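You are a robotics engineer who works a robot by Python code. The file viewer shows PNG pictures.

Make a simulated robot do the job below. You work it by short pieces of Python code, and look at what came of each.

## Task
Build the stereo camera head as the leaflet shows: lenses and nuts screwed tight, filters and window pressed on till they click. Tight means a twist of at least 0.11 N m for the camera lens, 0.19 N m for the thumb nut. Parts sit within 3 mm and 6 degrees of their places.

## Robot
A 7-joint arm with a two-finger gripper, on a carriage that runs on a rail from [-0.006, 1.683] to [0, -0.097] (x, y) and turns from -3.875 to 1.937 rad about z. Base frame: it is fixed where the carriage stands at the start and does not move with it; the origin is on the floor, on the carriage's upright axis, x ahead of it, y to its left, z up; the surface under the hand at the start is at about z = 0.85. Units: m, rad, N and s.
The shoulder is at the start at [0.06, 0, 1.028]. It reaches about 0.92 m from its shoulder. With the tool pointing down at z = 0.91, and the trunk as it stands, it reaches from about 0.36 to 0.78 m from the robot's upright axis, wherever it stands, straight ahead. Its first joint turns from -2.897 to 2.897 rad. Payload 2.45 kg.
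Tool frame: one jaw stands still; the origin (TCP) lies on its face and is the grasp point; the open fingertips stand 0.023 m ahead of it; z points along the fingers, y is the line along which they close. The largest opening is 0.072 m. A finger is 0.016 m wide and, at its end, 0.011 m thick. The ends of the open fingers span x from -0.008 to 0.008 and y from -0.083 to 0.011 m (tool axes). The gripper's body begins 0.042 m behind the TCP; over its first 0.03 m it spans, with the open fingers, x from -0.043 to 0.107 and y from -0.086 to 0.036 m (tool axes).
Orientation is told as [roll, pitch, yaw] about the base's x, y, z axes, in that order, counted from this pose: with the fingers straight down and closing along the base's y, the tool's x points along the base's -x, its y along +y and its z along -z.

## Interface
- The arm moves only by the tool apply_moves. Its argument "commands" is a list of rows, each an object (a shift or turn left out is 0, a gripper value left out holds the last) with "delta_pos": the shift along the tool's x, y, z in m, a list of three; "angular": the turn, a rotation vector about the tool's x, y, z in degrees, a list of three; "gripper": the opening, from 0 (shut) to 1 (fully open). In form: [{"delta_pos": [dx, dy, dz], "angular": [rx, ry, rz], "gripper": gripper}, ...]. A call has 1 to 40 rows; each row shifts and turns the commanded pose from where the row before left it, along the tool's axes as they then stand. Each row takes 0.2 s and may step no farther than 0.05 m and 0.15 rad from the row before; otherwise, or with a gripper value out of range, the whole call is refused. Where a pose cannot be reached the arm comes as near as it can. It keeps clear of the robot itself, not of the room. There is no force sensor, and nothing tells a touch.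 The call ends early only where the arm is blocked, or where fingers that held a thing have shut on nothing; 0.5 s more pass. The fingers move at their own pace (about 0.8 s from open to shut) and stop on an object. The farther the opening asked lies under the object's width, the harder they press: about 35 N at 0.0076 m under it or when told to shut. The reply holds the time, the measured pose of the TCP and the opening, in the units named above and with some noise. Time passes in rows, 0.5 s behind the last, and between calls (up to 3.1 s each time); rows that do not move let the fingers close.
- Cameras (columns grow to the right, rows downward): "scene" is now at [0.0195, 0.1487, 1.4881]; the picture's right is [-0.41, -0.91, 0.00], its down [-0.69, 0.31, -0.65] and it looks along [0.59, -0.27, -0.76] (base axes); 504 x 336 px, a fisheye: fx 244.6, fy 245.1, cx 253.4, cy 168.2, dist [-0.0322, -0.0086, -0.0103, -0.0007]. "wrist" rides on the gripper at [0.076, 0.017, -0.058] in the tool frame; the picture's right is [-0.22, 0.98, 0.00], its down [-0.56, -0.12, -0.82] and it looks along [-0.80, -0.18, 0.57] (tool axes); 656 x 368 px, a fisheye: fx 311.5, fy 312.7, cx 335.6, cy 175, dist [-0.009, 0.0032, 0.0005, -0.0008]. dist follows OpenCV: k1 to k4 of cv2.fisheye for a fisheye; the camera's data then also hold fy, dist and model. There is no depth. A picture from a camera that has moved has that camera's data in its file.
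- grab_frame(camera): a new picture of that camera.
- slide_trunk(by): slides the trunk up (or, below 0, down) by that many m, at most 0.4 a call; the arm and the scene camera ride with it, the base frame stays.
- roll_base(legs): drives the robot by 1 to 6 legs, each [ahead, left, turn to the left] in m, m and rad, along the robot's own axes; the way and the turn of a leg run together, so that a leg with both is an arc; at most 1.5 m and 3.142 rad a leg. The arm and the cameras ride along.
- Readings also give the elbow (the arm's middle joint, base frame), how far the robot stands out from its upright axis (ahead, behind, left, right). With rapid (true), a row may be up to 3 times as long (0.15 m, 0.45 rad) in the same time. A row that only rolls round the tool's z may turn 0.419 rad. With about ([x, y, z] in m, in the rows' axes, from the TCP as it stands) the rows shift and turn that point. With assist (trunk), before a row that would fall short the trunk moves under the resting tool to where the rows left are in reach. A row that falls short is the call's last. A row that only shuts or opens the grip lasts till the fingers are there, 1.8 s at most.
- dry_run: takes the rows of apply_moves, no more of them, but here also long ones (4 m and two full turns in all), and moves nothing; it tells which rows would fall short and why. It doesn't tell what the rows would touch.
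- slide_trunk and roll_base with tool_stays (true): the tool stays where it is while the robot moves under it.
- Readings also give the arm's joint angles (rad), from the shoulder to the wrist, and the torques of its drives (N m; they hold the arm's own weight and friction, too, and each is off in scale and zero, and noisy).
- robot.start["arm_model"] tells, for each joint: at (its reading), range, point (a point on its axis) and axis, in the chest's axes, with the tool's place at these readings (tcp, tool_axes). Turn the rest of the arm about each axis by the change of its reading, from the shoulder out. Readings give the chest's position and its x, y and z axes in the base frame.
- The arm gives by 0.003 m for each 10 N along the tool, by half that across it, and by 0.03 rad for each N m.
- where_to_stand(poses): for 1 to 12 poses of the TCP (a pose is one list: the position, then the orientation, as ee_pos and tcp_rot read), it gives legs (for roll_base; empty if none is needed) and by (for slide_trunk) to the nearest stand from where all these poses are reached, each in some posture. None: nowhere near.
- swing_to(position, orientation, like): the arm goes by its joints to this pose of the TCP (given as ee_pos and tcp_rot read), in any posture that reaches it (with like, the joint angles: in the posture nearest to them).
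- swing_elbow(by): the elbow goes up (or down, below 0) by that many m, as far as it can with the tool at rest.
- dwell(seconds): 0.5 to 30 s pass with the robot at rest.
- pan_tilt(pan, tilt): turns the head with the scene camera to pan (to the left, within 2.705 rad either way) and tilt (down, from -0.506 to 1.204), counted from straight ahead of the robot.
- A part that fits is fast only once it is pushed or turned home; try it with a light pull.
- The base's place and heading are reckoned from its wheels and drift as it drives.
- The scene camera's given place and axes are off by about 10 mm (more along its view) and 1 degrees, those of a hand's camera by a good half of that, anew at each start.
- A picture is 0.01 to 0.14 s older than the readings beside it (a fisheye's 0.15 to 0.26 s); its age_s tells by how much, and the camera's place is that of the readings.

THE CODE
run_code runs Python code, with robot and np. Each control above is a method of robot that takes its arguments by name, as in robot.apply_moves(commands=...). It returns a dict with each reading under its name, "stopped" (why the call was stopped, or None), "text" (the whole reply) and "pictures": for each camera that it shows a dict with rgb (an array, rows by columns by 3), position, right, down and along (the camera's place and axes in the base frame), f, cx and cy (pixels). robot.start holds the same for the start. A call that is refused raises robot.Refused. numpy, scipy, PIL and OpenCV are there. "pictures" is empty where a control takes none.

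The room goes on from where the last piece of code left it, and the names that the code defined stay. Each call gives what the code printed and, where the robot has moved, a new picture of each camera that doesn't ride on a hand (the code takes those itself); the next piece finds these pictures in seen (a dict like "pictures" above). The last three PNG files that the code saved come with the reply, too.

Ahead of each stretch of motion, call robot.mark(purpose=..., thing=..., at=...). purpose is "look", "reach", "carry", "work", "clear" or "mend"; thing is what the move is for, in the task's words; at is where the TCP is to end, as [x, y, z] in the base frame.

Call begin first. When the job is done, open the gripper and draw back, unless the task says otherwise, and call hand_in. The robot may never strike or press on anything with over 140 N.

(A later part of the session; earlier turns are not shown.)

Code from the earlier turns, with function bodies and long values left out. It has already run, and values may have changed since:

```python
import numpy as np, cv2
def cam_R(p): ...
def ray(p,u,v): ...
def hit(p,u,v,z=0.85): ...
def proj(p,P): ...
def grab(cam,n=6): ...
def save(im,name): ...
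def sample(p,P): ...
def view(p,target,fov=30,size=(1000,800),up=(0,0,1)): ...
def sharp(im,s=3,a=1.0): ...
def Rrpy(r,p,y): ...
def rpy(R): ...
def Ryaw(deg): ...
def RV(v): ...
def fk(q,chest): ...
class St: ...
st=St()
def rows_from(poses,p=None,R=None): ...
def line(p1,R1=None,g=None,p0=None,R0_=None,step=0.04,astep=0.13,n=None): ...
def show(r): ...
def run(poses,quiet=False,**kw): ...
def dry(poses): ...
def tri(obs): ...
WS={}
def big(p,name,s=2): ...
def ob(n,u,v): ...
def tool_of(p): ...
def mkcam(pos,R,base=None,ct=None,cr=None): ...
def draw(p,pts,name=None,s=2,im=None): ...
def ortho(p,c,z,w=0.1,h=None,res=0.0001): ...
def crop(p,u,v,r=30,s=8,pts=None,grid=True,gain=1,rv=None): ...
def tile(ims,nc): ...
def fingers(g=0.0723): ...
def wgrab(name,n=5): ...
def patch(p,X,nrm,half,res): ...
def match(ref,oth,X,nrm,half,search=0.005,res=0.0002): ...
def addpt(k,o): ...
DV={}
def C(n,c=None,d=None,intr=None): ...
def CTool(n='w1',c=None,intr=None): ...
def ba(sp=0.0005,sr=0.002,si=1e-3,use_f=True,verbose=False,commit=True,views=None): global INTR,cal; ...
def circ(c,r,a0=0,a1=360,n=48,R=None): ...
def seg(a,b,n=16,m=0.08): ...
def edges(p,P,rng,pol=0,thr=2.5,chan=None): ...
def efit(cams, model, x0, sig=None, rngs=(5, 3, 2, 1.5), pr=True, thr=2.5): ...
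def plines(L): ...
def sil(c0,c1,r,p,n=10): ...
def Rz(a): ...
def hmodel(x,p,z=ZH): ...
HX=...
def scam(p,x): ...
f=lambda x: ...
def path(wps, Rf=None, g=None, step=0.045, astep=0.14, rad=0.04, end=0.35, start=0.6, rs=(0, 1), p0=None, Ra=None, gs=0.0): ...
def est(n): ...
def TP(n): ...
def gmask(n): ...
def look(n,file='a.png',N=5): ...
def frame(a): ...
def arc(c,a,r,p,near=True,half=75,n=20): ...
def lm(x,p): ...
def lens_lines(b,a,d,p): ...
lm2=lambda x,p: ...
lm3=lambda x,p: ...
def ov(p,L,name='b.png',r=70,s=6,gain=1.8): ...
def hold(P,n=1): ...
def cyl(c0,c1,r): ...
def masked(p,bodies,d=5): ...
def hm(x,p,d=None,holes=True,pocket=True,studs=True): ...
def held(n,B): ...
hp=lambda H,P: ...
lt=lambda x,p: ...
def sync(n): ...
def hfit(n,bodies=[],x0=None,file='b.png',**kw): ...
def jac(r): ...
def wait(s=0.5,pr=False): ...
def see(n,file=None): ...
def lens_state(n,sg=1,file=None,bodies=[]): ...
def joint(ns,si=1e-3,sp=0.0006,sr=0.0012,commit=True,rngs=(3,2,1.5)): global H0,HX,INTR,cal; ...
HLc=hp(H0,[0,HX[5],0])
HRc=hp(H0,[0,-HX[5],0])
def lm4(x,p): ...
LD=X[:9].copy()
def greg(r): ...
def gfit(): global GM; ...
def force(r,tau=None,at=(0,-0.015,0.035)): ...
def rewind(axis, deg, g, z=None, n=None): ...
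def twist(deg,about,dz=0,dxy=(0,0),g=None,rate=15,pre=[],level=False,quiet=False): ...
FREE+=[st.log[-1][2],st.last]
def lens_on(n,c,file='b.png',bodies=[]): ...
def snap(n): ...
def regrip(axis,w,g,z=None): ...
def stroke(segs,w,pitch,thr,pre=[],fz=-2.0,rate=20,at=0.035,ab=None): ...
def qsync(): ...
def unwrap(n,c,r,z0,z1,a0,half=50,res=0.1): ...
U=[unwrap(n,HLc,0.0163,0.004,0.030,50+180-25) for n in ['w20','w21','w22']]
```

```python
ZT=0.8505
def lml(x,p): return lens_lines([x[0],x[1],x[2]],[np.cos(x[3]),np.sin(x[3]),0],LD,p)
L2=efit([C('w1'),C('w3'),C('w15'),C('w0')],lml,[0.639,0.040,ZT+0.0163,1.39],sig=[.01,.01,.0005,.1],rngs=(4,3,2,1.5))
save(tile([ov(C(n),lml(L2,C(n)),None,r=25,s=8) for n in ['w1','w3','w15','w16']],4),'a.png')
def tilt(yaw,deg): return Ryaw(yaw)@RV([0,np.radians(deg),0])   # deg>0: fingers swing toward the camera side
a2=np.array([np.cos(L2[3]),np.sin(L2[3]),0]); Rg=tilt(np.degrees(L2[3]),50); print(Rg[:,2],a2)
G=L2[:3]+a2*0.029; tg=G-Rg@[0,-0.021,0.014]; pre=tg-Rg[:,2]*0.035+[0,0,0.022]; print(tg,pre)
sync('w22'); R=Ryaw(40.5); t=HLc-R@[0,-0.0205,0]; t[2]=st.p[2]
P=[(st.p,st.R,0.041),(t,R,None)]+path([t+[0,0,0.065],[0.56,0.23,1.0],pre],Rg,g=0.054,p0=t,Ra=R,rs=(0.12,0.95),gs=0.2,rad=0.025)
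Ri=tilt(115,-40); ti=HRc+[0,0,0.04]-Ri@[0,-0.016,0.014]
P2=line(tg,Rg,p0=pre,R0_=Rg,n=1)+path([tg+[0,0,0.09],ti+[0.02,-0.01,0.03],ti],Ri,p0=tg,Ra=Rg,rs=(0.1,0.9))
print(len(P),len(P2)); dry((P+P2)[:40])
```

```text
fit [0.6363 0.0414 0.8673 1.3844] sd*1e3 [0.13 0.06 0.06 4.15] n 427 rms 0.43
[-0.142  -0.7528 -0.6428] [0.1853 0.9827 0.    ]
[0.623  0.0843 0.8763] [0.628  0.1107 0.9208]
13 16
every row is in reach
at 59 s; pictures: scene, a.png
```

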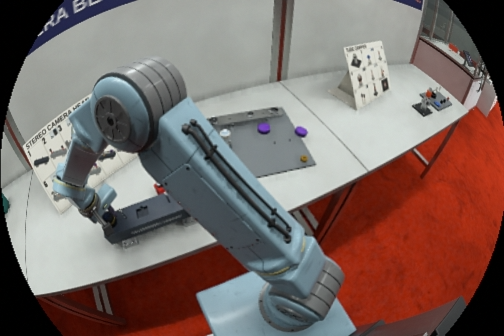

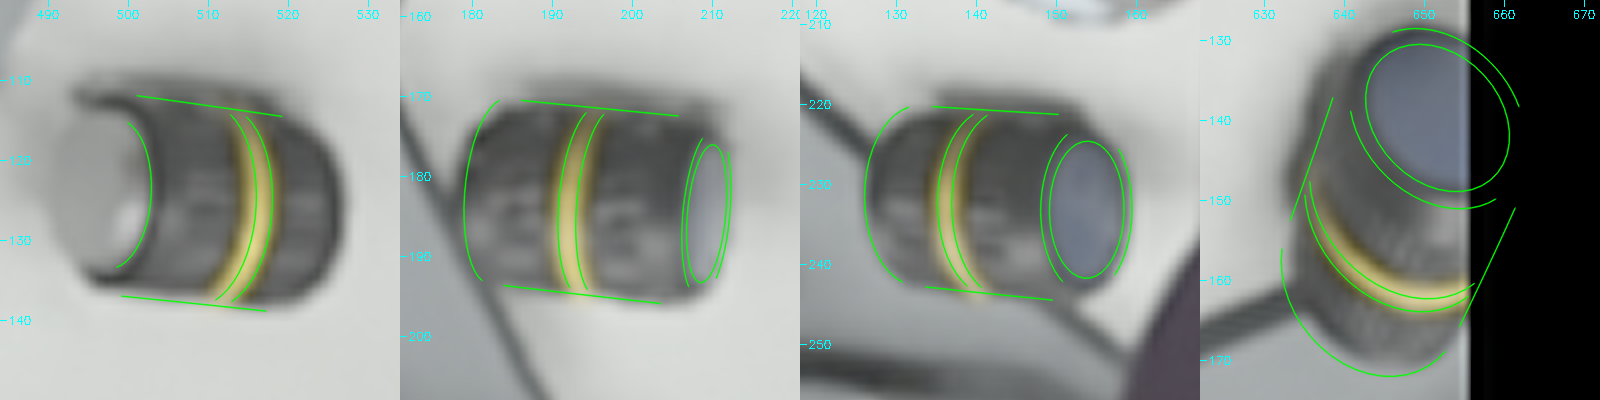

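```python
robot.mark(purpose='clear',thing='camera lens',at=list(t+[0,0,0.05]))
run(P[:2],quiet=True)
robot.mark(purpose='reach',thing='camera lens (lying)',at=list(tg))
run(P[2:]); FREE.append(st.last); p=see('w23','a.png')
L2=efit([p],lml,L2,sig=[.01,.01,.002,.1],rngs=(7,5,3,2,1.5)); ov(p,lml(L2,p))
```

```text
t 63.1 pos [0.6255 0.1099 0.9192] rot [-0.2 49.9 78.3] g 0.0535 err mm [-2.5 -0.8 -1.6] deg [ 0.06 -0.16 -0.82] stop None
   q [-0.356, 1.016, 0.073, 1.23, -1.323, 1.848, -1.26] tau [-0.17, -27.04, -1.19, -7.34, -0.68, 0.28, 0.14] chest [0.0005, -0.0004, 1.0276]
w23 cam [-1.8 -1.2 -0.9] [ 0.23 -0.31 -0.75] read [-2.1 -0.8 -1.4] [ 0.06 -0.16 -0.82] fk [-1.7 -1.  -0.8] [ 0.18 -0.14 -0.84]
fit [0.6372 0.0401 0.8662 1.3903] sd*1e3 [0.09 0.05 0.15 2.14] n 118 rms 0.26
at 64 s; pictures: scene, a.png, b.png
```

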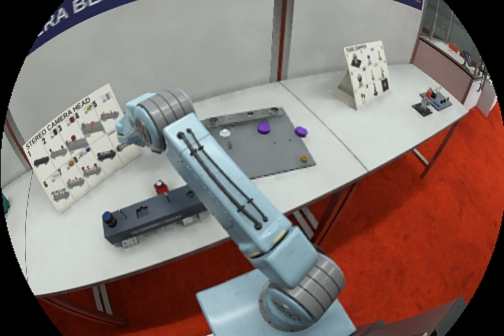

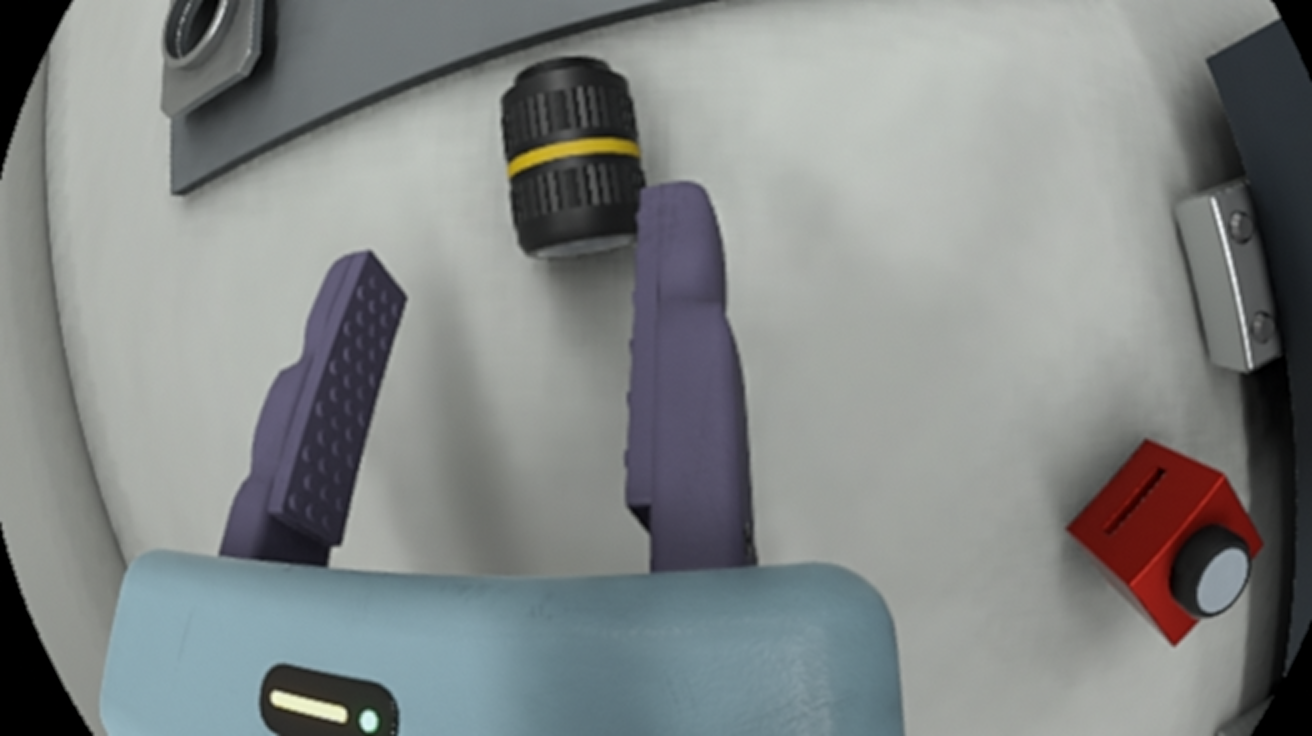

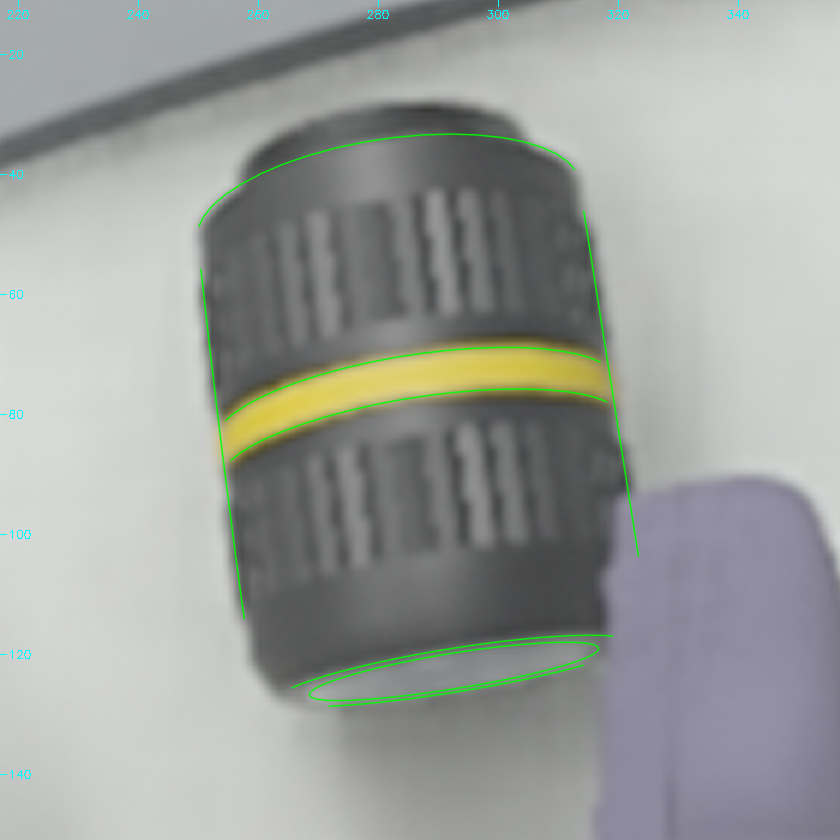

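```python
sync('w23')
a2=np.array([np.cos(L2[3]),np.sin(L2[3]),0]); Rg=tilt(np.degrees(L2[3]),50)
G=np.r_[L2[:2],0.867]+a2*0.028; tg=G-Rg@[0,-0.0195,0.0145]
run(path([tg],Rg,step=0.022)); FREE.append(st.last); p=see('w24','a.png')
L2=efit([p],lml,L2,sig=[.01,.01,.002,.1],rngs=(7,5,3,2,1.5)); ov(p,lml(L2,p),r=80,s=5)
tp,tR=TP('w24'); print(tR.T@(L2[:3]+a2*0.028-tp),force(st.last))
```

```text
t 64.7 pos [0.6231 0.0794 0.8772] rot [ 0.  50.2 79.6] g 0.0535 err mm [-1.9 -2.7  0.9] deg [-0.24  0.04 -0.07] stop None
   q [-0.307, 1.052, 0.084, 1.307, -1.321, 1.714, -1.152] tau [-0.06, -27.15, -0.46, -6.27, -0.6, 0.21, 0.16] chest [0.0004, -0.0004, 1.0276]
w24 cam [-0.7 -2.8  0.2] [-0.18 -0.05  0.12] read [-1.8 -2.6  1.1] [-0.25  0.01 -0.03] fk [-1.2 -2.   1.4] [-0.24 -0.04  0.  ]
fit [0.6351 0.0407 0.8714 1.3888] sd*1e3 [0.12 0.05 0.17 2.35] n 63 rms 0.41
[ 0.0009 -0.018   0.0097] [-0.42 -0.95  1.5  -0.06]
at 65 s; pictures: scene, a.png, b.png
```

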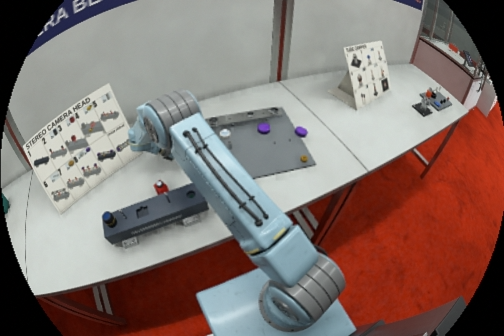

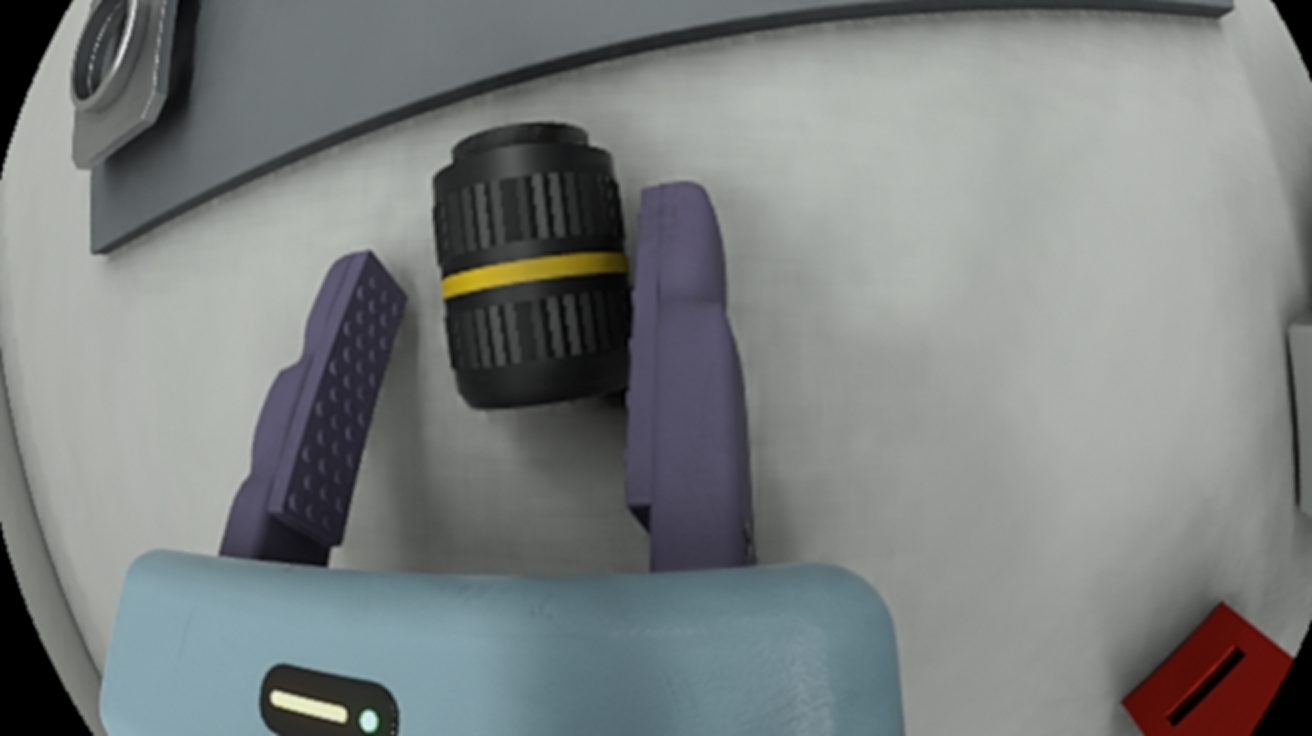

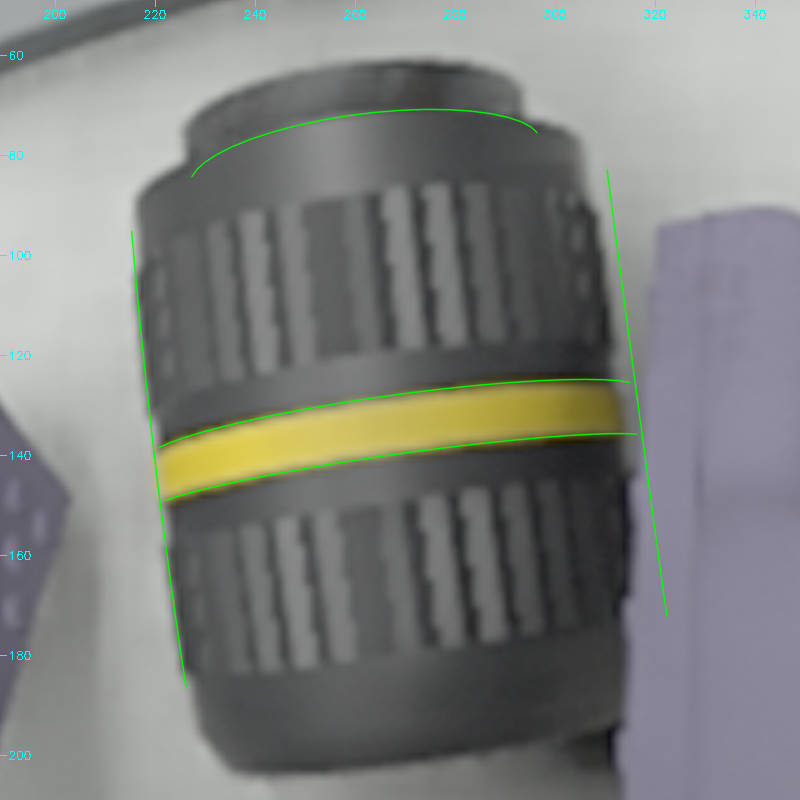

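```python
t=st.p+st.R@[0,-0.003,0]
run([(t,st.R,0.037),(t,st.R,0.0)]); p=see('w25')
def lens_side(b,a,d,p):
    r,rs,h0,y0,y1,h,rg,rt,ry=d; a=np.array(a,float); a/=np.linalg.norm(a); b=np.array(b,float)
    return sil(b+a*h0,b+a*(h-0.004),r,p,20)+[(arc(b+a*y0,a,ry,p,half=65),dict(chan=[.5,.5,-1],pol=0)),(arc(b+a*y1,a,ry,p,half=65),dict(chan=[.5,.5,-1])),arc(b+a*h0,a,r,p),arc(b,a,rs,p),arc(b+a*h,a,rt,p,True,60)]
def ax(x): return np.array([-np.cos(x[3]),x[4],-np.sin(x[3])])
ls=lambda x,p:lens_side(x[:3],ax(x),x[5:] if len(x)>5 else LD2,p)
pc=CTool('w25'); a0=ax([0,0,0,np.radians(50),0])
Z=efit([pc],ls,np.r_[np.array([-0.002,-0.0158,0.013])-a0*0.028,np.radians(50),0,LD],sig=[.01,.0003,.01,.02,.005]+[.0002]*9,rngs=(7,5,3,2,1.5)); ov(pc,ls(Z,pc),r=80,s=5)
LD2=Z[5:].copy(); tp,tR=TP('w25'); print(tp+tR@Z[:3],tR@ax(Z))
assert 0.030<st.last['grip_width']<0.034
sync('w25'); Ri=tilt(115,-40); ti=HRc+[0,0,0.012]-Ri@Z[:3]
robot.mark(purpose='carry',thing='camera lens',at=list(ti-[0,0,0.0155]))
run(path([st.p+[0,0,0.10],ti+[0.012,-0.005,0.04],ti],Ri,rs=(0.1,0.92),rad=0.05)); FREE.append(st.last); p=see('w26','a.png')
```

```text
t 66.1 pos [0.6261 0.0803 0.8779] rot [-0.2 50.2 79.5] g 0.0317 err mm [-1.9 -1.3  1.6] deg [-0.21 -0.07  0.  ] stop None
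   q [-0.309, 1.058, 0.08, 1.293, -1.321, 1.717, -1.162] tau [-0.06, -27.48, -0.47, -6.06, -0.49, 0.26, 0.21] chest [0.0005, -0.0004, 1.0276]
w25 cam [-2.6 -1.9  0.8] [-0.17 -0.04  0.1 ] read [-2.  -1.3  1.6] [-0.21 -0.07  0.  ] fk [-1.1 -2.1  1.1] [-0.24 -0.06  0.04]
fit [ 0.0133 -0.0166  0.0367  0.8844  0.0031  0.0167  0.012   0.0055  0.0237
  0.027   0.0462  0.0119  0.0145  0.0167] sd*1e3 [0.22 0.13 0.3  5.83 2.63 0.08 0.15 0.08 0.09 0.09 0.15 0.2  0.2  0.2 ] n 95 rms 0.31
[0.6355 0.0409 0.8641] [0.1754 0.9845 0.0087]
t 70.0 pos [0.4222 0.1069 0.9687] rot [  0.6 -40.2 114.5] g 0.0317 err mm [ 0.7  2.  -0.4] deg [-0.    0.53 -0.12] stop None
   q [0.771, 0.75, 1.056, 2.154, -0.166, 0.874, -2.073] tau [0.22, -16.72, 5.54, -4.61, 0.42, 0.29, 0.0] chest [0.0006, -0.0008, 1.0276]
w26 cam [ 0.2  0.8 -0.2] [-0.04  0.46 -0.28] read [ 0.8  2.  -0.1] [-0.09  0.44 -0.27] fk [ 1.1  0.1 -1.2] [-0.13  0.45 -0.25]
at 71 s; pictures: scene, b.png, a.png
```

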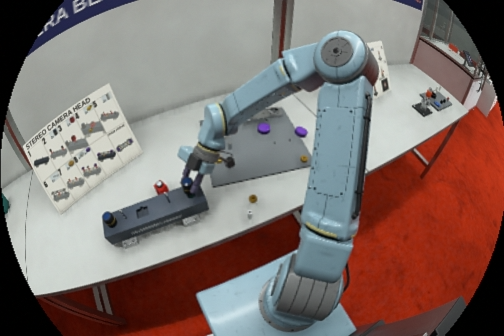

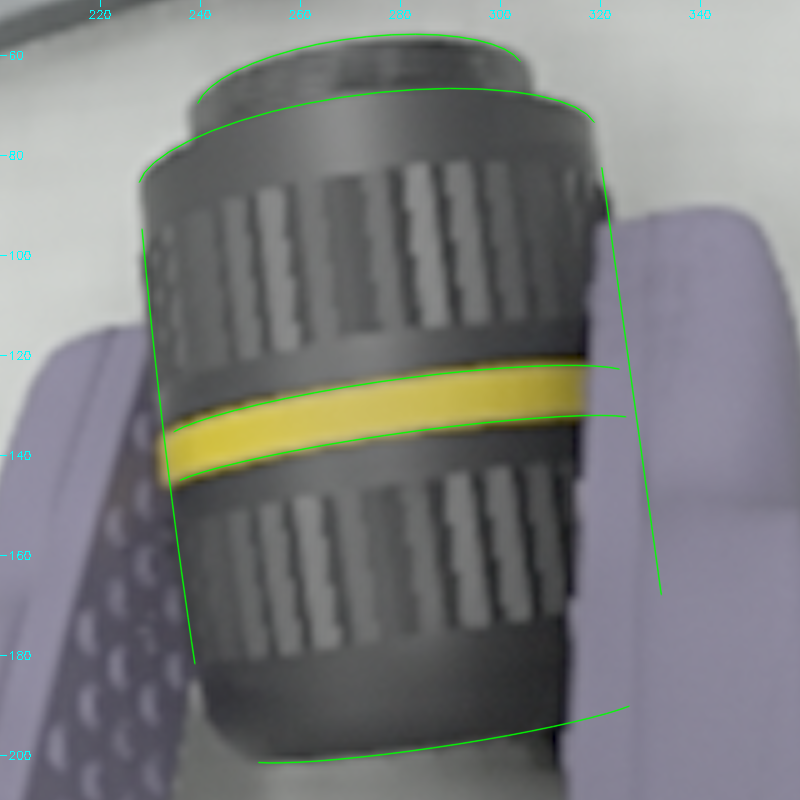

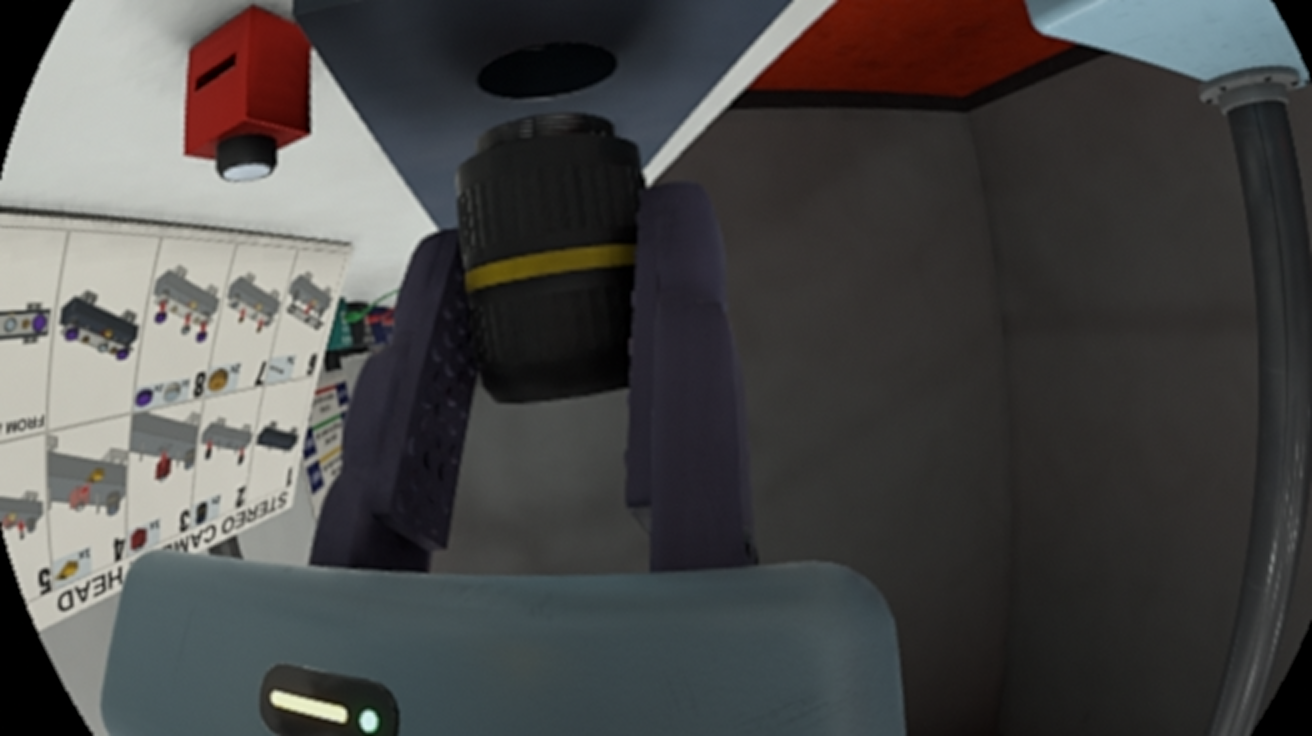

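```python
pc=CTool('w26')
for n in ['w25','w26']:
    Z2=efit([CTool(n)],ls,np.r_[Z[:5]+[.0015,.0008,-.002,0,0],LD],sig=[.01,.0003,.01,.01,.005]+[.00002,.001,.001,.00002,.00002,.001,.001,.001,.00002],rngs=(5,3,2,1.5),thr=1.5)
    tp,tR=TP('w25'); print(tp+tR@Z2[:3],tR@ax(Z2))
LB2=cyl(Z2[:3],Z2[:3]+ax(Z2)*0.046,0.0135); LB3=cyl(Z2[:3]+ax(Z2)*0.006,Z2[:3]+ax(Z2)*0.046,0.017)
H=hfit('w26',[held('w26',LB2),held('w26',LB3)],studs=False,pocket=False); snap('w26')
print('hole-tip',1000*(HRc-held('w26',Z2[:3])),TP('w26')[1]@ax(Z2))
```

```text
fit [ 0.0125 -0.0166  0.0381  0.8875 -0.0004  0.0162  0.0117  0.0054  0.0241
  0.0274  0.0469  0.0119  0.015   0.0166] sd*1e3 [0.23 0.12 0.29 5.97 3.1  0.02 0.18 0.09 0.02 0.02 0.13 1.   0.7  0.02] n 90 rms 0.3
[0.6353 0.0404 0.8626] [0.1789 0.9838 0.0118]
fit [ 0.0127 -0.0168  0.0377  0.8927  0.0054  0.0162  0.012   0.0051  0.0241
  0.0274  0.0467  0.0119  0.0145  0.0166] sd*1e3 [0.22 0.13 0.29 6.42 2.95 0.02 0.16 0.09 0.02 0.02 0.13 1.   0.73 0.02] n 92 rms 0.29
[0.6356 0.0405 0.8631] [0.1732 0.9848 0.017 ]
fit [ 0.4291  0.2473  0.9205  0.0036 -0.001  -0.0016] sd*1e3 [0.08 0.1  0.1  0.62 0.85 1.22] n 107 rms 0.2
  snap [ 1.4  1.1 -0.1] [0.06 0.09 0.16]
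hole-tip [ -1.2698  -3.3572 -11.2786] [ 0.0131 -0.0204  0.9997]
at 71 s; pictures: b.png
```

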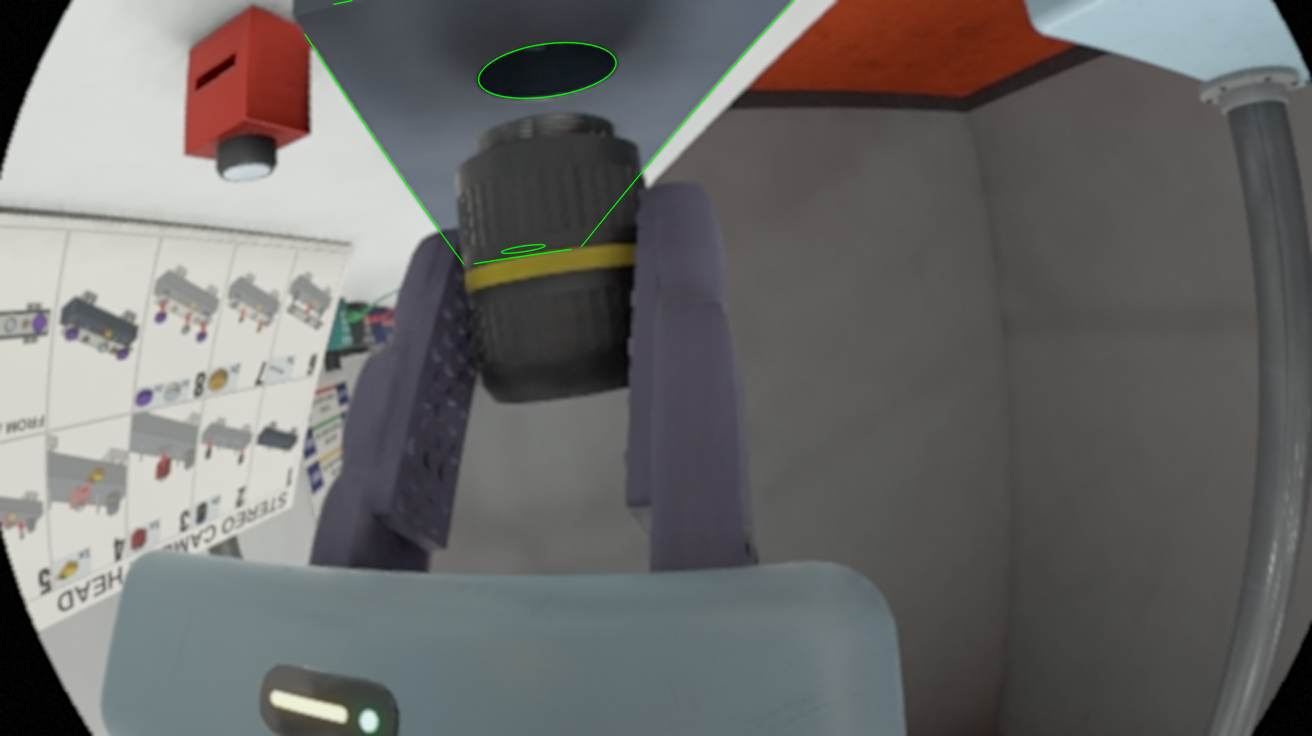

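```python
def ls2(x,p):
    a=ax(x); return ls(x,p)+sil(x[:3]+a*0.0005,x[:3]+a*0.0045,x[6],p,6)
for n,y,sy in [('w24',-0.0195,.003),('w25',-0.0159,.00002),('w26',-0.0159,.00002)]:
    Z3=efit([CTool(n)],ls2,np.r_[0.0142,y,0.035,np.radians(50.2),0,LD],sig=[.01,sy,.01,.001,.001]+[.0003 if sy<.001 else .00002,.001,.001,.0005,.00002,.001,.001,.001,.0003],rngs=(7,5,3,2,1.5),thr=1.5)
    tp,tR=TP('w25' if n=='w26' else n); print(tp+tR@Z3[:3],tR@ax(Z3))
    if n=='w25': Z2=Z3
print('hole-tip',1000*(HRc-held('w26',Z2[:3])),TP('w26')[1]@ax(Z2))
```

```text
fit [ 0.0168 -0.0197  0.0333  0.877  -0.0001  0.0162  0.0099  0.007   0.0243
  0.0274  0.0458  0.0119  0.0141  0.0164] sd*1e3 [0.14 0.09 0.15 0.95 0.82 0.02 0.07 0.07 0.04 0.02 0.1  1.   0.57 0.22] n 136 rms 0.31
[0.6368 0.0401 0.8685] [0.1786 0.9839 0.0009]
fit [ 0.0142 -0.0159  0.0346  0.8762  0.0003  0.0164  0.0124  0.005   0.0228
  0.0274  0.0449  0.0119  0.0144  0.0167] sd*1e3 [0.07 0.02 0.1  0.98 0.93 0.06 0.05 0.06 0.07 0.02 0.11 1.   0.59 0.3 ] n 90 rms 0.23
[0.6349 0.042  0.8662] [0.1782 0.984  0.0005]
fit [ 0.0141 -0.0159  0.0351  0.8765 -0.      0.0162  0.0123  0.005   0.0231
  0.0274  0.0451  0.0119  0.0149  0.0166] sd*1e3 [0.07 0.02 0.11 0.99 0.94 0.06 0.05 0.07 0.07 0.02 0.1  1.   0.57 0.3 ] n 87 rms 0.24
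[0.6349 0.0417 0.8658] [0.1785 0.9839 0.0009]
hole-tip [ -1.7874  -0.1808 -12.6502] [ 0.0108 -0.0033  0.9999]
at 71 s; pictures: none, as the robot has not moved
```

```python
LH2=np.array([0.0145,-0.0158,0.0348]); LB2=cyl(LH2,LH2+ax(Z2)*0.046,0.0132); LB3=cyl(LH2+ax(Z2)*0.006,LH2+ax(Z2)*0.046,0.017)
sync('w26'); Ri=tilt(114.7,-39.9); ti=HRc+[0,0,0.002]-Ri@LH2
run([(ti+[0,0,0.004],Ri,None),(ti,Ri,None)]); FREE.append(st.last); p=see('w27'); FREE.append(st.last); gfit()
H=hfit('w27',[held('w27',LB2),held('w27',LB3)],studs=False,pocket=False); snap('w27')
print('hole-tip',1000*(HRc-held('w27',LH2)),TP('w27')[1]@ax(Z2),force(st.last))
```

```text
t 71.2 pos [0.42   0.1067 0.958 ] rot [ -0.3 -40.  114.9] g 0.0317 err mm [-1.2 -0.6 -0.5] deg [ 0.23 -0.14 -0.01] stop None
   q [0.768, 0.764, 1.047, 2.173, -0.164, 0.831, -2.072] tau [-0.52, -16.45, 5.51, -4.11, 0.56, 0.09, 0.01] chest [0.0005, -0.0007, 1.0276]
w27 cam [-2.2 -2.3  1.2] [ 0.23 -0.29  0.07] read [-1.2 -0.5 -0.4] [ 0.23 -0.14  0.11] fk [-2.1 -1.8  0.3] [ 0.22 -0.01  0.11]
[ 1.7171  2.3391  0.3878  0.9688  0.0867  0.2477 -0.021   0.0934 -0.4974
 -0.4024  0.0001 -0.0532  0.0525] [0.321  0.397  0.263  0.2711 0.0559 0.0598 0.0491]
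fit [ 0.4285  0.2444  0.9208  0.008  -0.0007  0.003 ] sd*1e3 [0.12 0.12 0.12 0.99 0.99 1.32] n 78 rms 0.32
  snap [ 1.3  4.1 -0.5] [ 0.04 -0.17 -0.1 ]
hole-tip [ 0.265  -2.6718 -2.2448] [-0.0065 -0.0065  1.    ] [ 0.19 -0.24  1.25 -0.07]
at 72 s; pictures: scene, b.png
```

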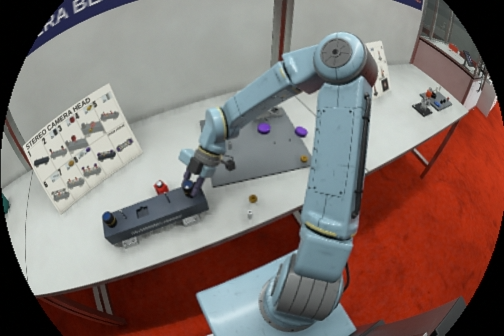

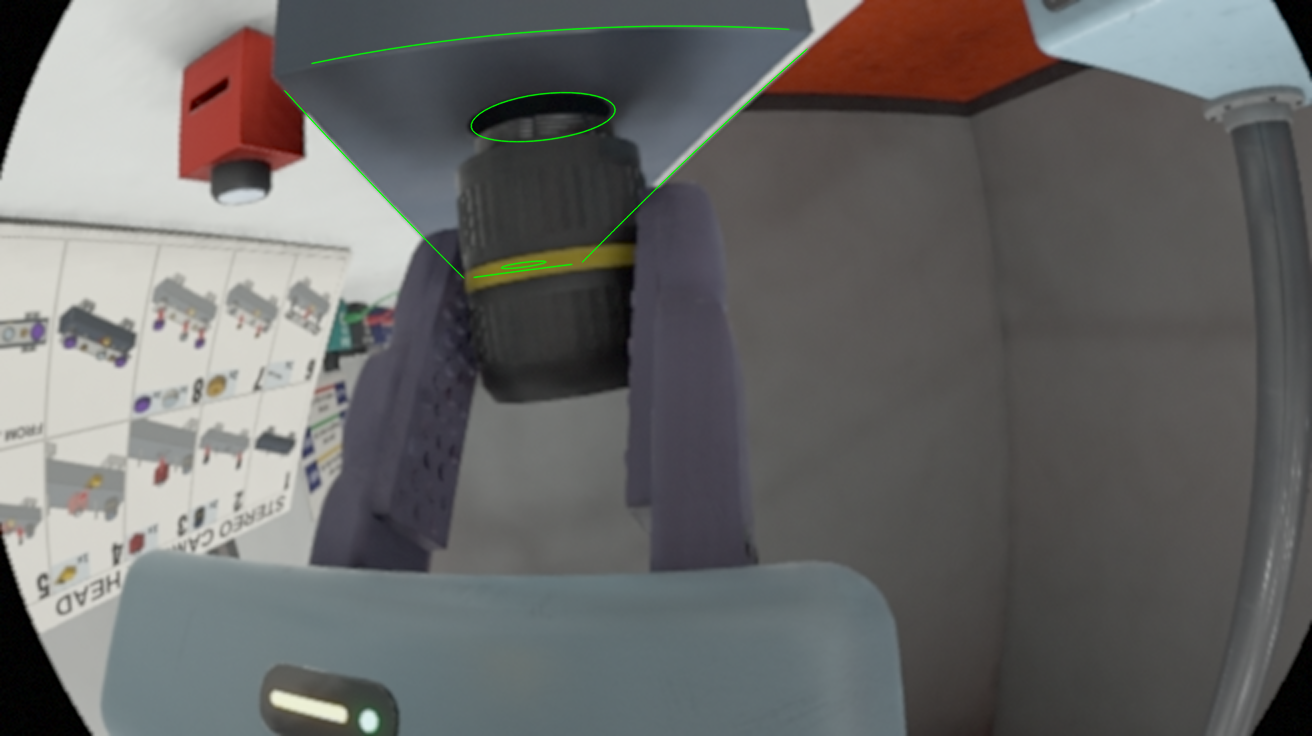

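```python
for n in ['w26','w27']:
    DV[n]=np.zeros(6); q=masked(C(n),[held(n,LB2),held(n,LB3)],3)
    for thr in (1.5,0.7):
        H=efit([q],lambda x,p:hm(x,p,studs=False,pocket=False),np.r_[0.429,0.2465,0.9205,0.006,0,0],sig=[.005,.005,.003,.002,.002,.002],rngs=(3,2,1.5),thr=thr)
        print([int(e[2].sum()) for e in efit.E[0]],'hole-tip',1000*(hp(H,[0,-HX[5],0])-held(n,LH2)))
    c=efit([q],lambda x,p:[circ(x,HX[6],n=120)],hp(H,[0,-HX[5],0]),rngs=(2,1.5),thr=1.0); print(' hole only',1000*(c-held(n,LH2)))
save(crop(q,272,50,r=145,rv=50,s=5,gain=2.2),'a.png'); save(crop(q,272,50,r=145,rv=50,s=5,gain=2.2,pts=hm(H,q,studs=False,pocket=False)),'b.png')
```

```text
fit [ 0.4291  0.2473  0.9205  0.0037 -0.0007 -0.0016] sd*1e3 [0.08 0.1  0.1  0.6  0.85 1.22] n 107 rms 0.2
[32, 21, 0, 0, 0, 48] hole-tip [ -1.7209  -0.0103 -12.3291]
fit [ 0.4291  0.2473  0.9205  0.0037 -0.0007 -0.0016] sd*1e3 [0.08 0.1  0.1  0.6  0.85 1.22] n 107 rms 0.2
[32, 21, 0, 0, 0, 48] hole-tip [ -1.7209  -0.0103 -12.3291]
fit [0.4297 0.1218 0.9211] sd*1e3 [0.03 0.15 0.07] n 120 rms 0.24
 hole only [ -1.5682  -1.1411 -11.8122]
fit [ 0.4285  0.2446  0.9208  0.007  -0.0006  0.0022] sd*1e3 [0.11 0.12 0.12 0.94 0.99 1.3 ] n 83 rms 0.36
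[24, 16, 0, 16, 0, 21] hole-tip [ 0.1924 -2.4353 -2.2641]
fit [ 0.4285  0.2446  0.9208  0.007  -0.0006  0.0022] sd*1e3 [0.11 0.12 0.12 0.94 0.99 1.3 ] n 83 rms 0.36
[24, 16, 0, 16, 0, 21] hole-tip [ 0.1924 -2.4353 -2.2641]
fit [0.4301 0.121  0.9205] sd*1e3 [0.03 0.22 0.09] n 65 rms 0.16
 hole only [ 0.884  -1.7372 -2.6474]
at 72 s; pictures: a.png, b.png
```

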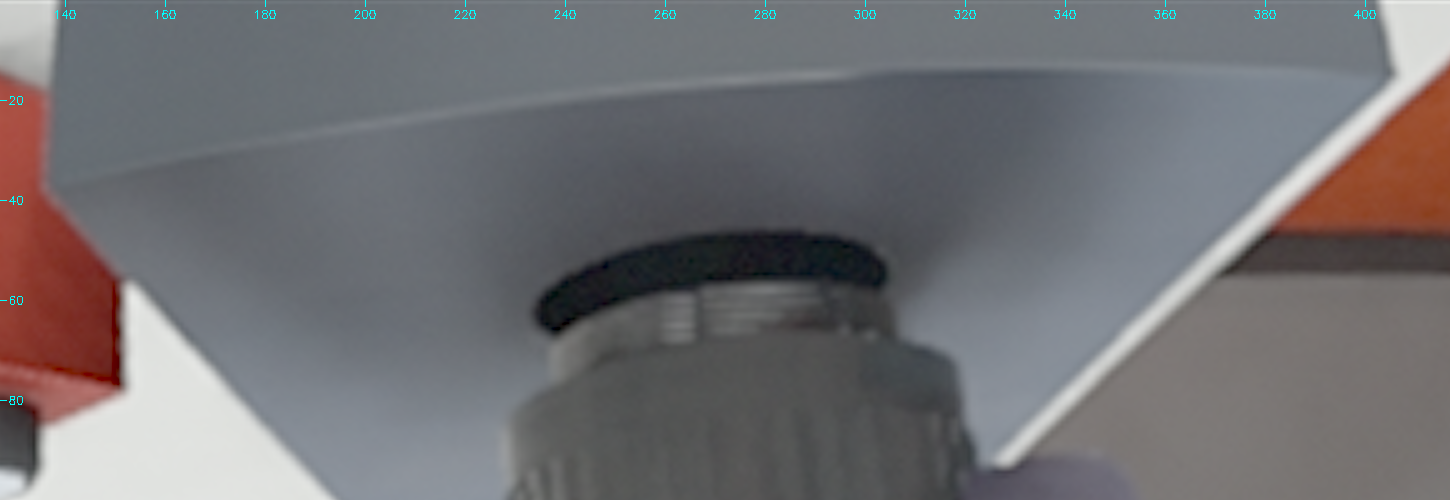

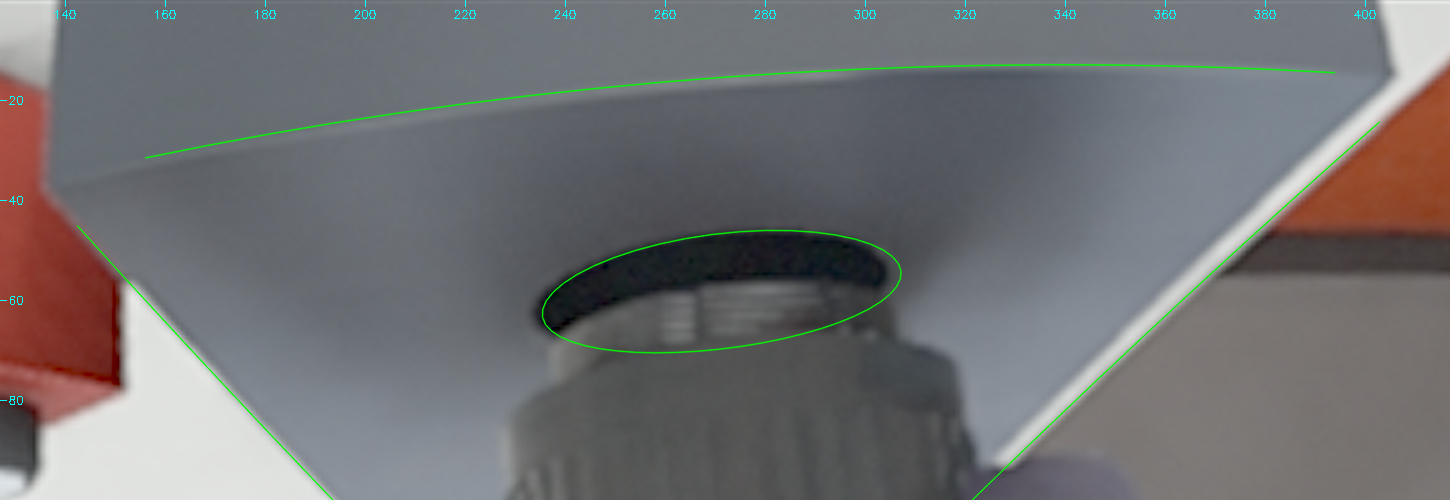

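```python
n='w27'
H=efit([q],lambda x,p:hm(x,p,studs=False,pocket=False),np.r_[0.4293,0.247,0.9201,0.005,0,0],sig=[.005,.005,.003,.002,.002,.002],rngs=(2,1.5,1.5),thr=1.5)
print('hole-tip',1000*(hp(H,[0,-HX[5],0])-held(n,LH2))); WS[n]['H']=H; snap(n)
save(crop(q,272,50,r=145,rv=50,s=5,gain=2.2,pts=hm(H,q,studs=False,pocket=False)),'b.png')
```

```text
fit [ 0.4295  0.2468  0.9195  0.0042 -0.0036 -0.0026] sd*1e3 [0.11 0.11 0.11 0.87 0.91 1.05] n 94 rms 0.31
hole-tip [ 0.8013 -0.1977 -3.2724]
  snap [1.  1.5 0.6] [0.21 0.15 0.12]
at 72 s; pictures: b.png
```

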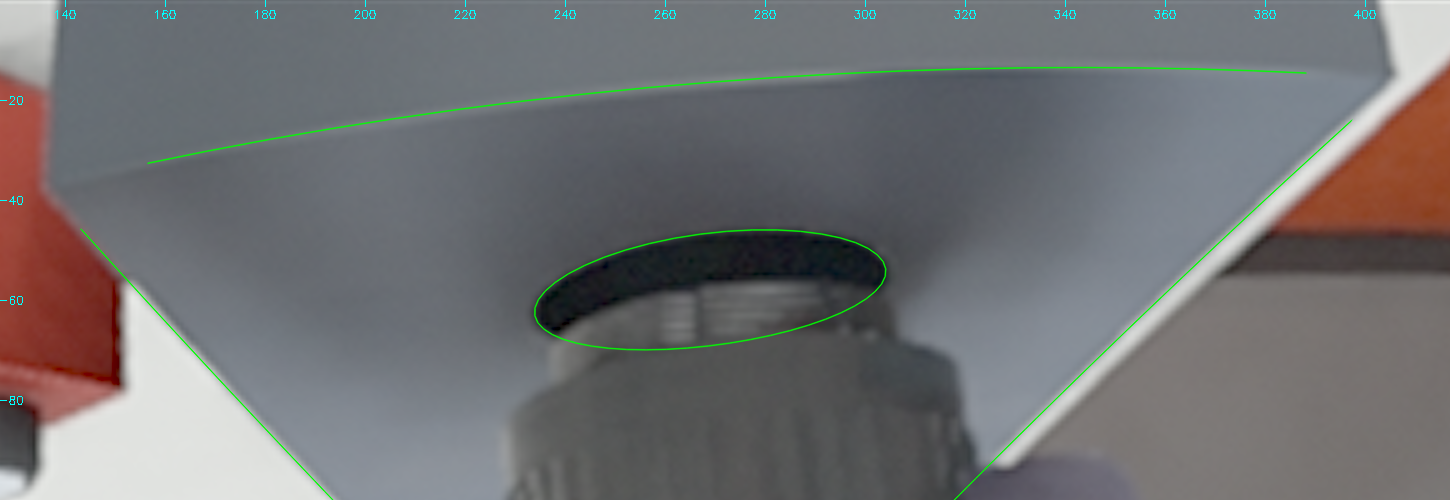

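```python
sync('w27'); t=st.p+[0.0008,-0.0002,0]
run([(t-[0,0,0.0015],st.R,None),(t-[0,0,0.0042],st.R,None),(t-[0,0,0.0069],st.R,None)]); print(force(st.last,at=LH2)); p=see('w28'); print(force(st.last,at=LH2))
n='w28'; q=masked(C(n),[held(n,LB3)],3)
H=efit([q],lambda x,p:hm(x,p,studs=False,pocket=False,holes=False),np.r_[0.4293,0.247,0.9201,0.005,0,0],sig=[.005,.005,.003,.002,.002,.002],rngs=(3,2,1.5,1.5),thr=1.5)
print('hole-tip',1000*(hp(H,[0,-HX[5],0])-held(n,LH2)))
save(np.vstack([crop(q,272,60,r=145,rv=50,s=5,gain=2.2),crop(q,272,60,r=145,rv=50,s=5,gain=2.2,pts=hm(H,q,studs=False,pocket=False))]),'b.png')
```

```text
t 72.5 pos [0.4198 0.1074 0.9525] rot [ -0.2 -40.3 115. ] g 0.0317 err mm [-1.4  0.4 -0.2] deg [-0.04  0.12 -0.02] stop None
   q [0.759, 0.777, 1.037, 2.173, -0.169, 0.819, -2.07] tau [0.6, -15.36, 4.28, -4.81, 0.02, -0.11, -0.16] chest [0.0004, -0.0006, 1.0276]
[ 1.26 -1.16 -2.92 -0.19]
w28 cam [-0.8 -1.2  0.9] [ 0.03  0.07 -0.13] read [-1.4  0.4 -0.2] [-0.04  0.12 -0.02] fk [-1.1 -0.9  0.3] [-0.05  0.15 -0.01]
[ 1.36 -1.59 -2.6  -0.09]
fit [ 0.4293  0.2477  0.9201  0.0043 -0.0001 -0.001 ] sd*1e3 [0.14 0.15 0.15 1.18 1.19 1.31] n 56 rms 0.2
hole-tip [-0.0088 -0.1331  2.8502]
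at 73 s; pictures: scene, b.png
```

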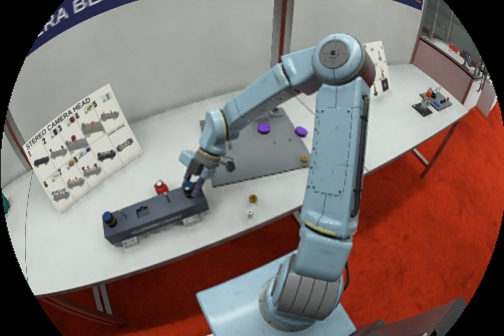

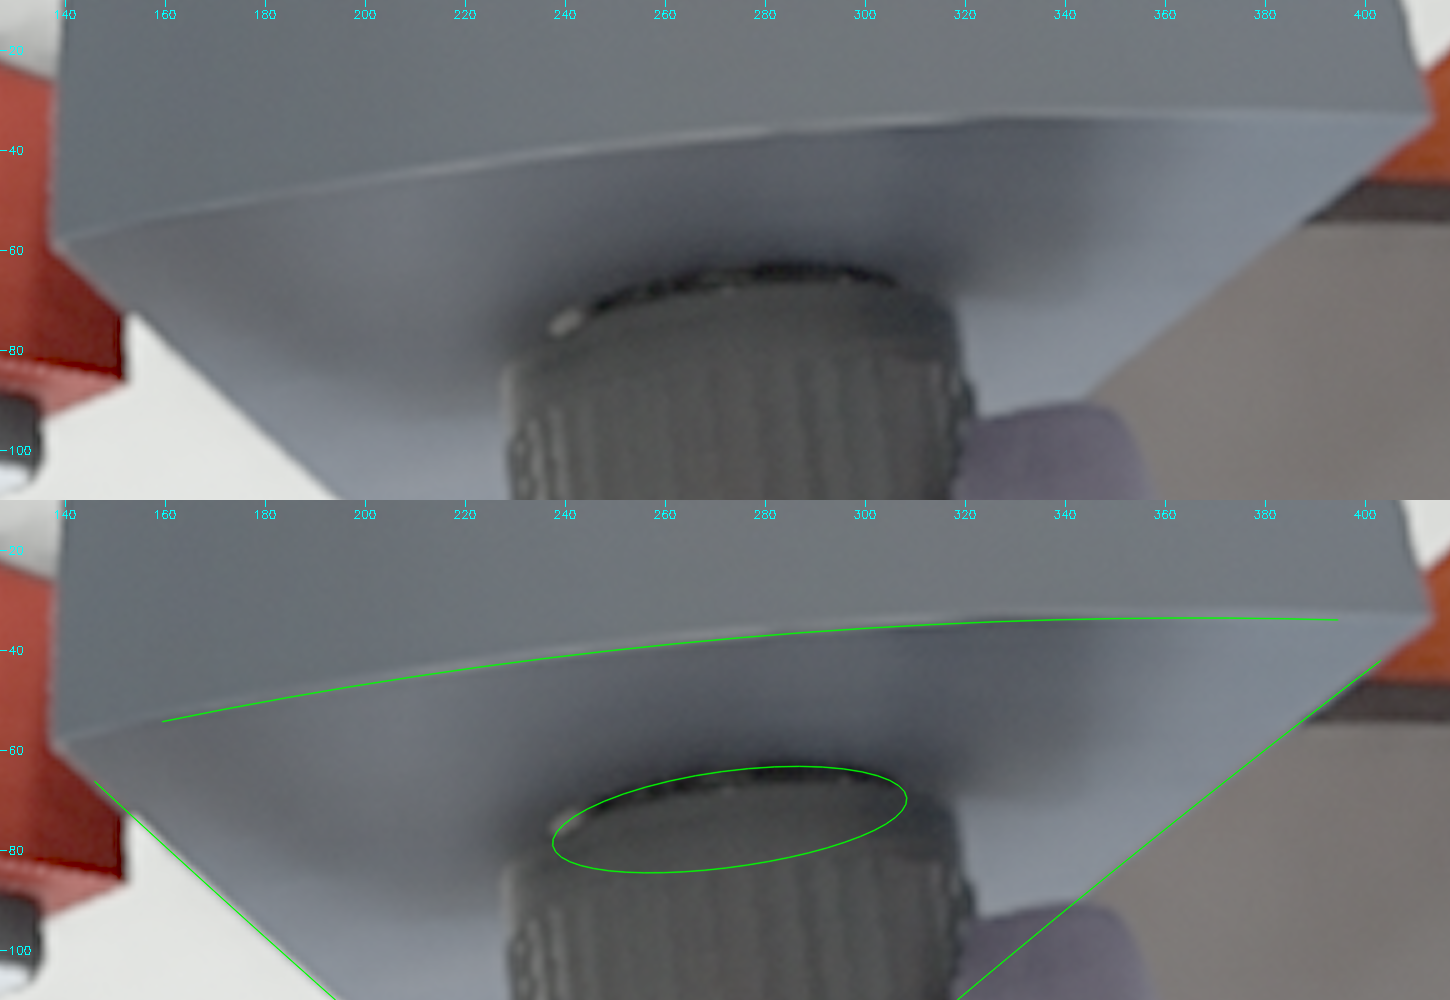

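```python
robot.mark(purpose='work',thing='camera lens (screw in)',at=[0.431,0.108,0.955])
c=st.p+st.R@LH2
P=[(c-[0,0,0.0002*i/5]-Rz(-np.radians(8*i))@st.R@LH2,Rz(-np.radians(8*i))@st.R,None) for i in range(1,6)]
run(P); print(force(st.last,at=LH2))
qsync()
g0=LH2+ax(Z2)*0.028; g0[1]=-0.0215; g1=np.array([0,-0.0215,0.0105]); c=HRc+[0,0,0.0252]
y0=75; Rf=lambda u:tilt(y0+(185-y0)*u,-40*max(0,1-u*1.25))
P=[(st.p,st.R,0.043),(c-st.R@g0,st.R,None)]+[(c-Rf(u)@(g0+(g1-g0)*u),Rf(u),None) for u in np.linspace(0,1,16)[1:]]
dry(P)
```

```text
t 74.4 pos [0.4112 0.1164 0.9535] rot [ -0.4 -40.   75.1] g 0.0317 err mm [-1.3 -0.8  1. ] deg [-0.22  0.01 -0.1 ] stop None
   q [0.874, 0.696, 1.14, 2.456, 0.344, 0.099, -1.63] tau [1.88, -12.91, 3.37, -5.8, -0.13, -1.12, -0.17] chest [0.0002, -0.0004, 1.0275]
[ 4.8  -2.26 -3.73 -0.12]
every row is in reach
at 74 s; pictures: scene
```

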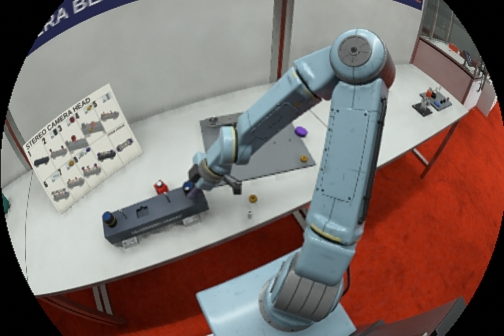

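```python
def unload(F): st.p=st.p+F[:3]*[0.00015,0.00015,0.0003]
unload(force(st.last,at=LH2)); P[0]=(st.p,st.R,0.043)
run(P); FREE.append(st.last); p=see('w29','a.png'); FREE.append(st.last); gfit()
B1=cyl(HLc,HLc+[0,0,0.04],0.017)
lens_on('w29',HRc,bodies=[B1])
```

```text
t 78.4 pos [0.4341 0.1021 0.9552] rot [   0.1    0.1 -174.9] g 0.0424 err mm [ 1.4 -0.6 -1. ] deg [-0.05 -0.12  0.13] stop None
   q [0.419, 0.515, 0.873, 2.213, -0.85, 0.794, -2.529] tau [0.01, -13.9, 2.75, -6.04, 0.11, -0.01, 0.11] chest [0.0005, -0.0007, 1.0276]
w29 cam [ 1.  -1.4  1.2] [ 0.07 -0.1  -0.17] read [ 1.4 -0.7 -1.2] [ 0.02 -0.23 -0.21] fk [ 1.4 -0.8 -1. ] [ 0.05 -0.16 -0.13]
[ 1.7028  2.3943  0.4032  0.9671  0.0553  0.2659 -0.0154  0.2847 -0.5316
 -0.3607  0.001  -0.041   0.0565] [0.3067 0.413  0.2651 0.2793 0.0591 0.0632 0.0485]
fit [0.4299 0.2468 0.921  0.0023 0.0003 0.0008] sd*1e3 [0.04 0.03 0.05 0.47 0.67 1.06] n 219 rms 0.28
  snap [ 0.7  1.7 -0.5] [-0.02 -0.05  0.23]
lens tip rel mm [-0.01 -0.2  -3.79] tilt [-0.1  0.1] axis in tool [-0.002  -0.0211  0.0354]
at 79 s; pictures: scene, a.png, b.png
```

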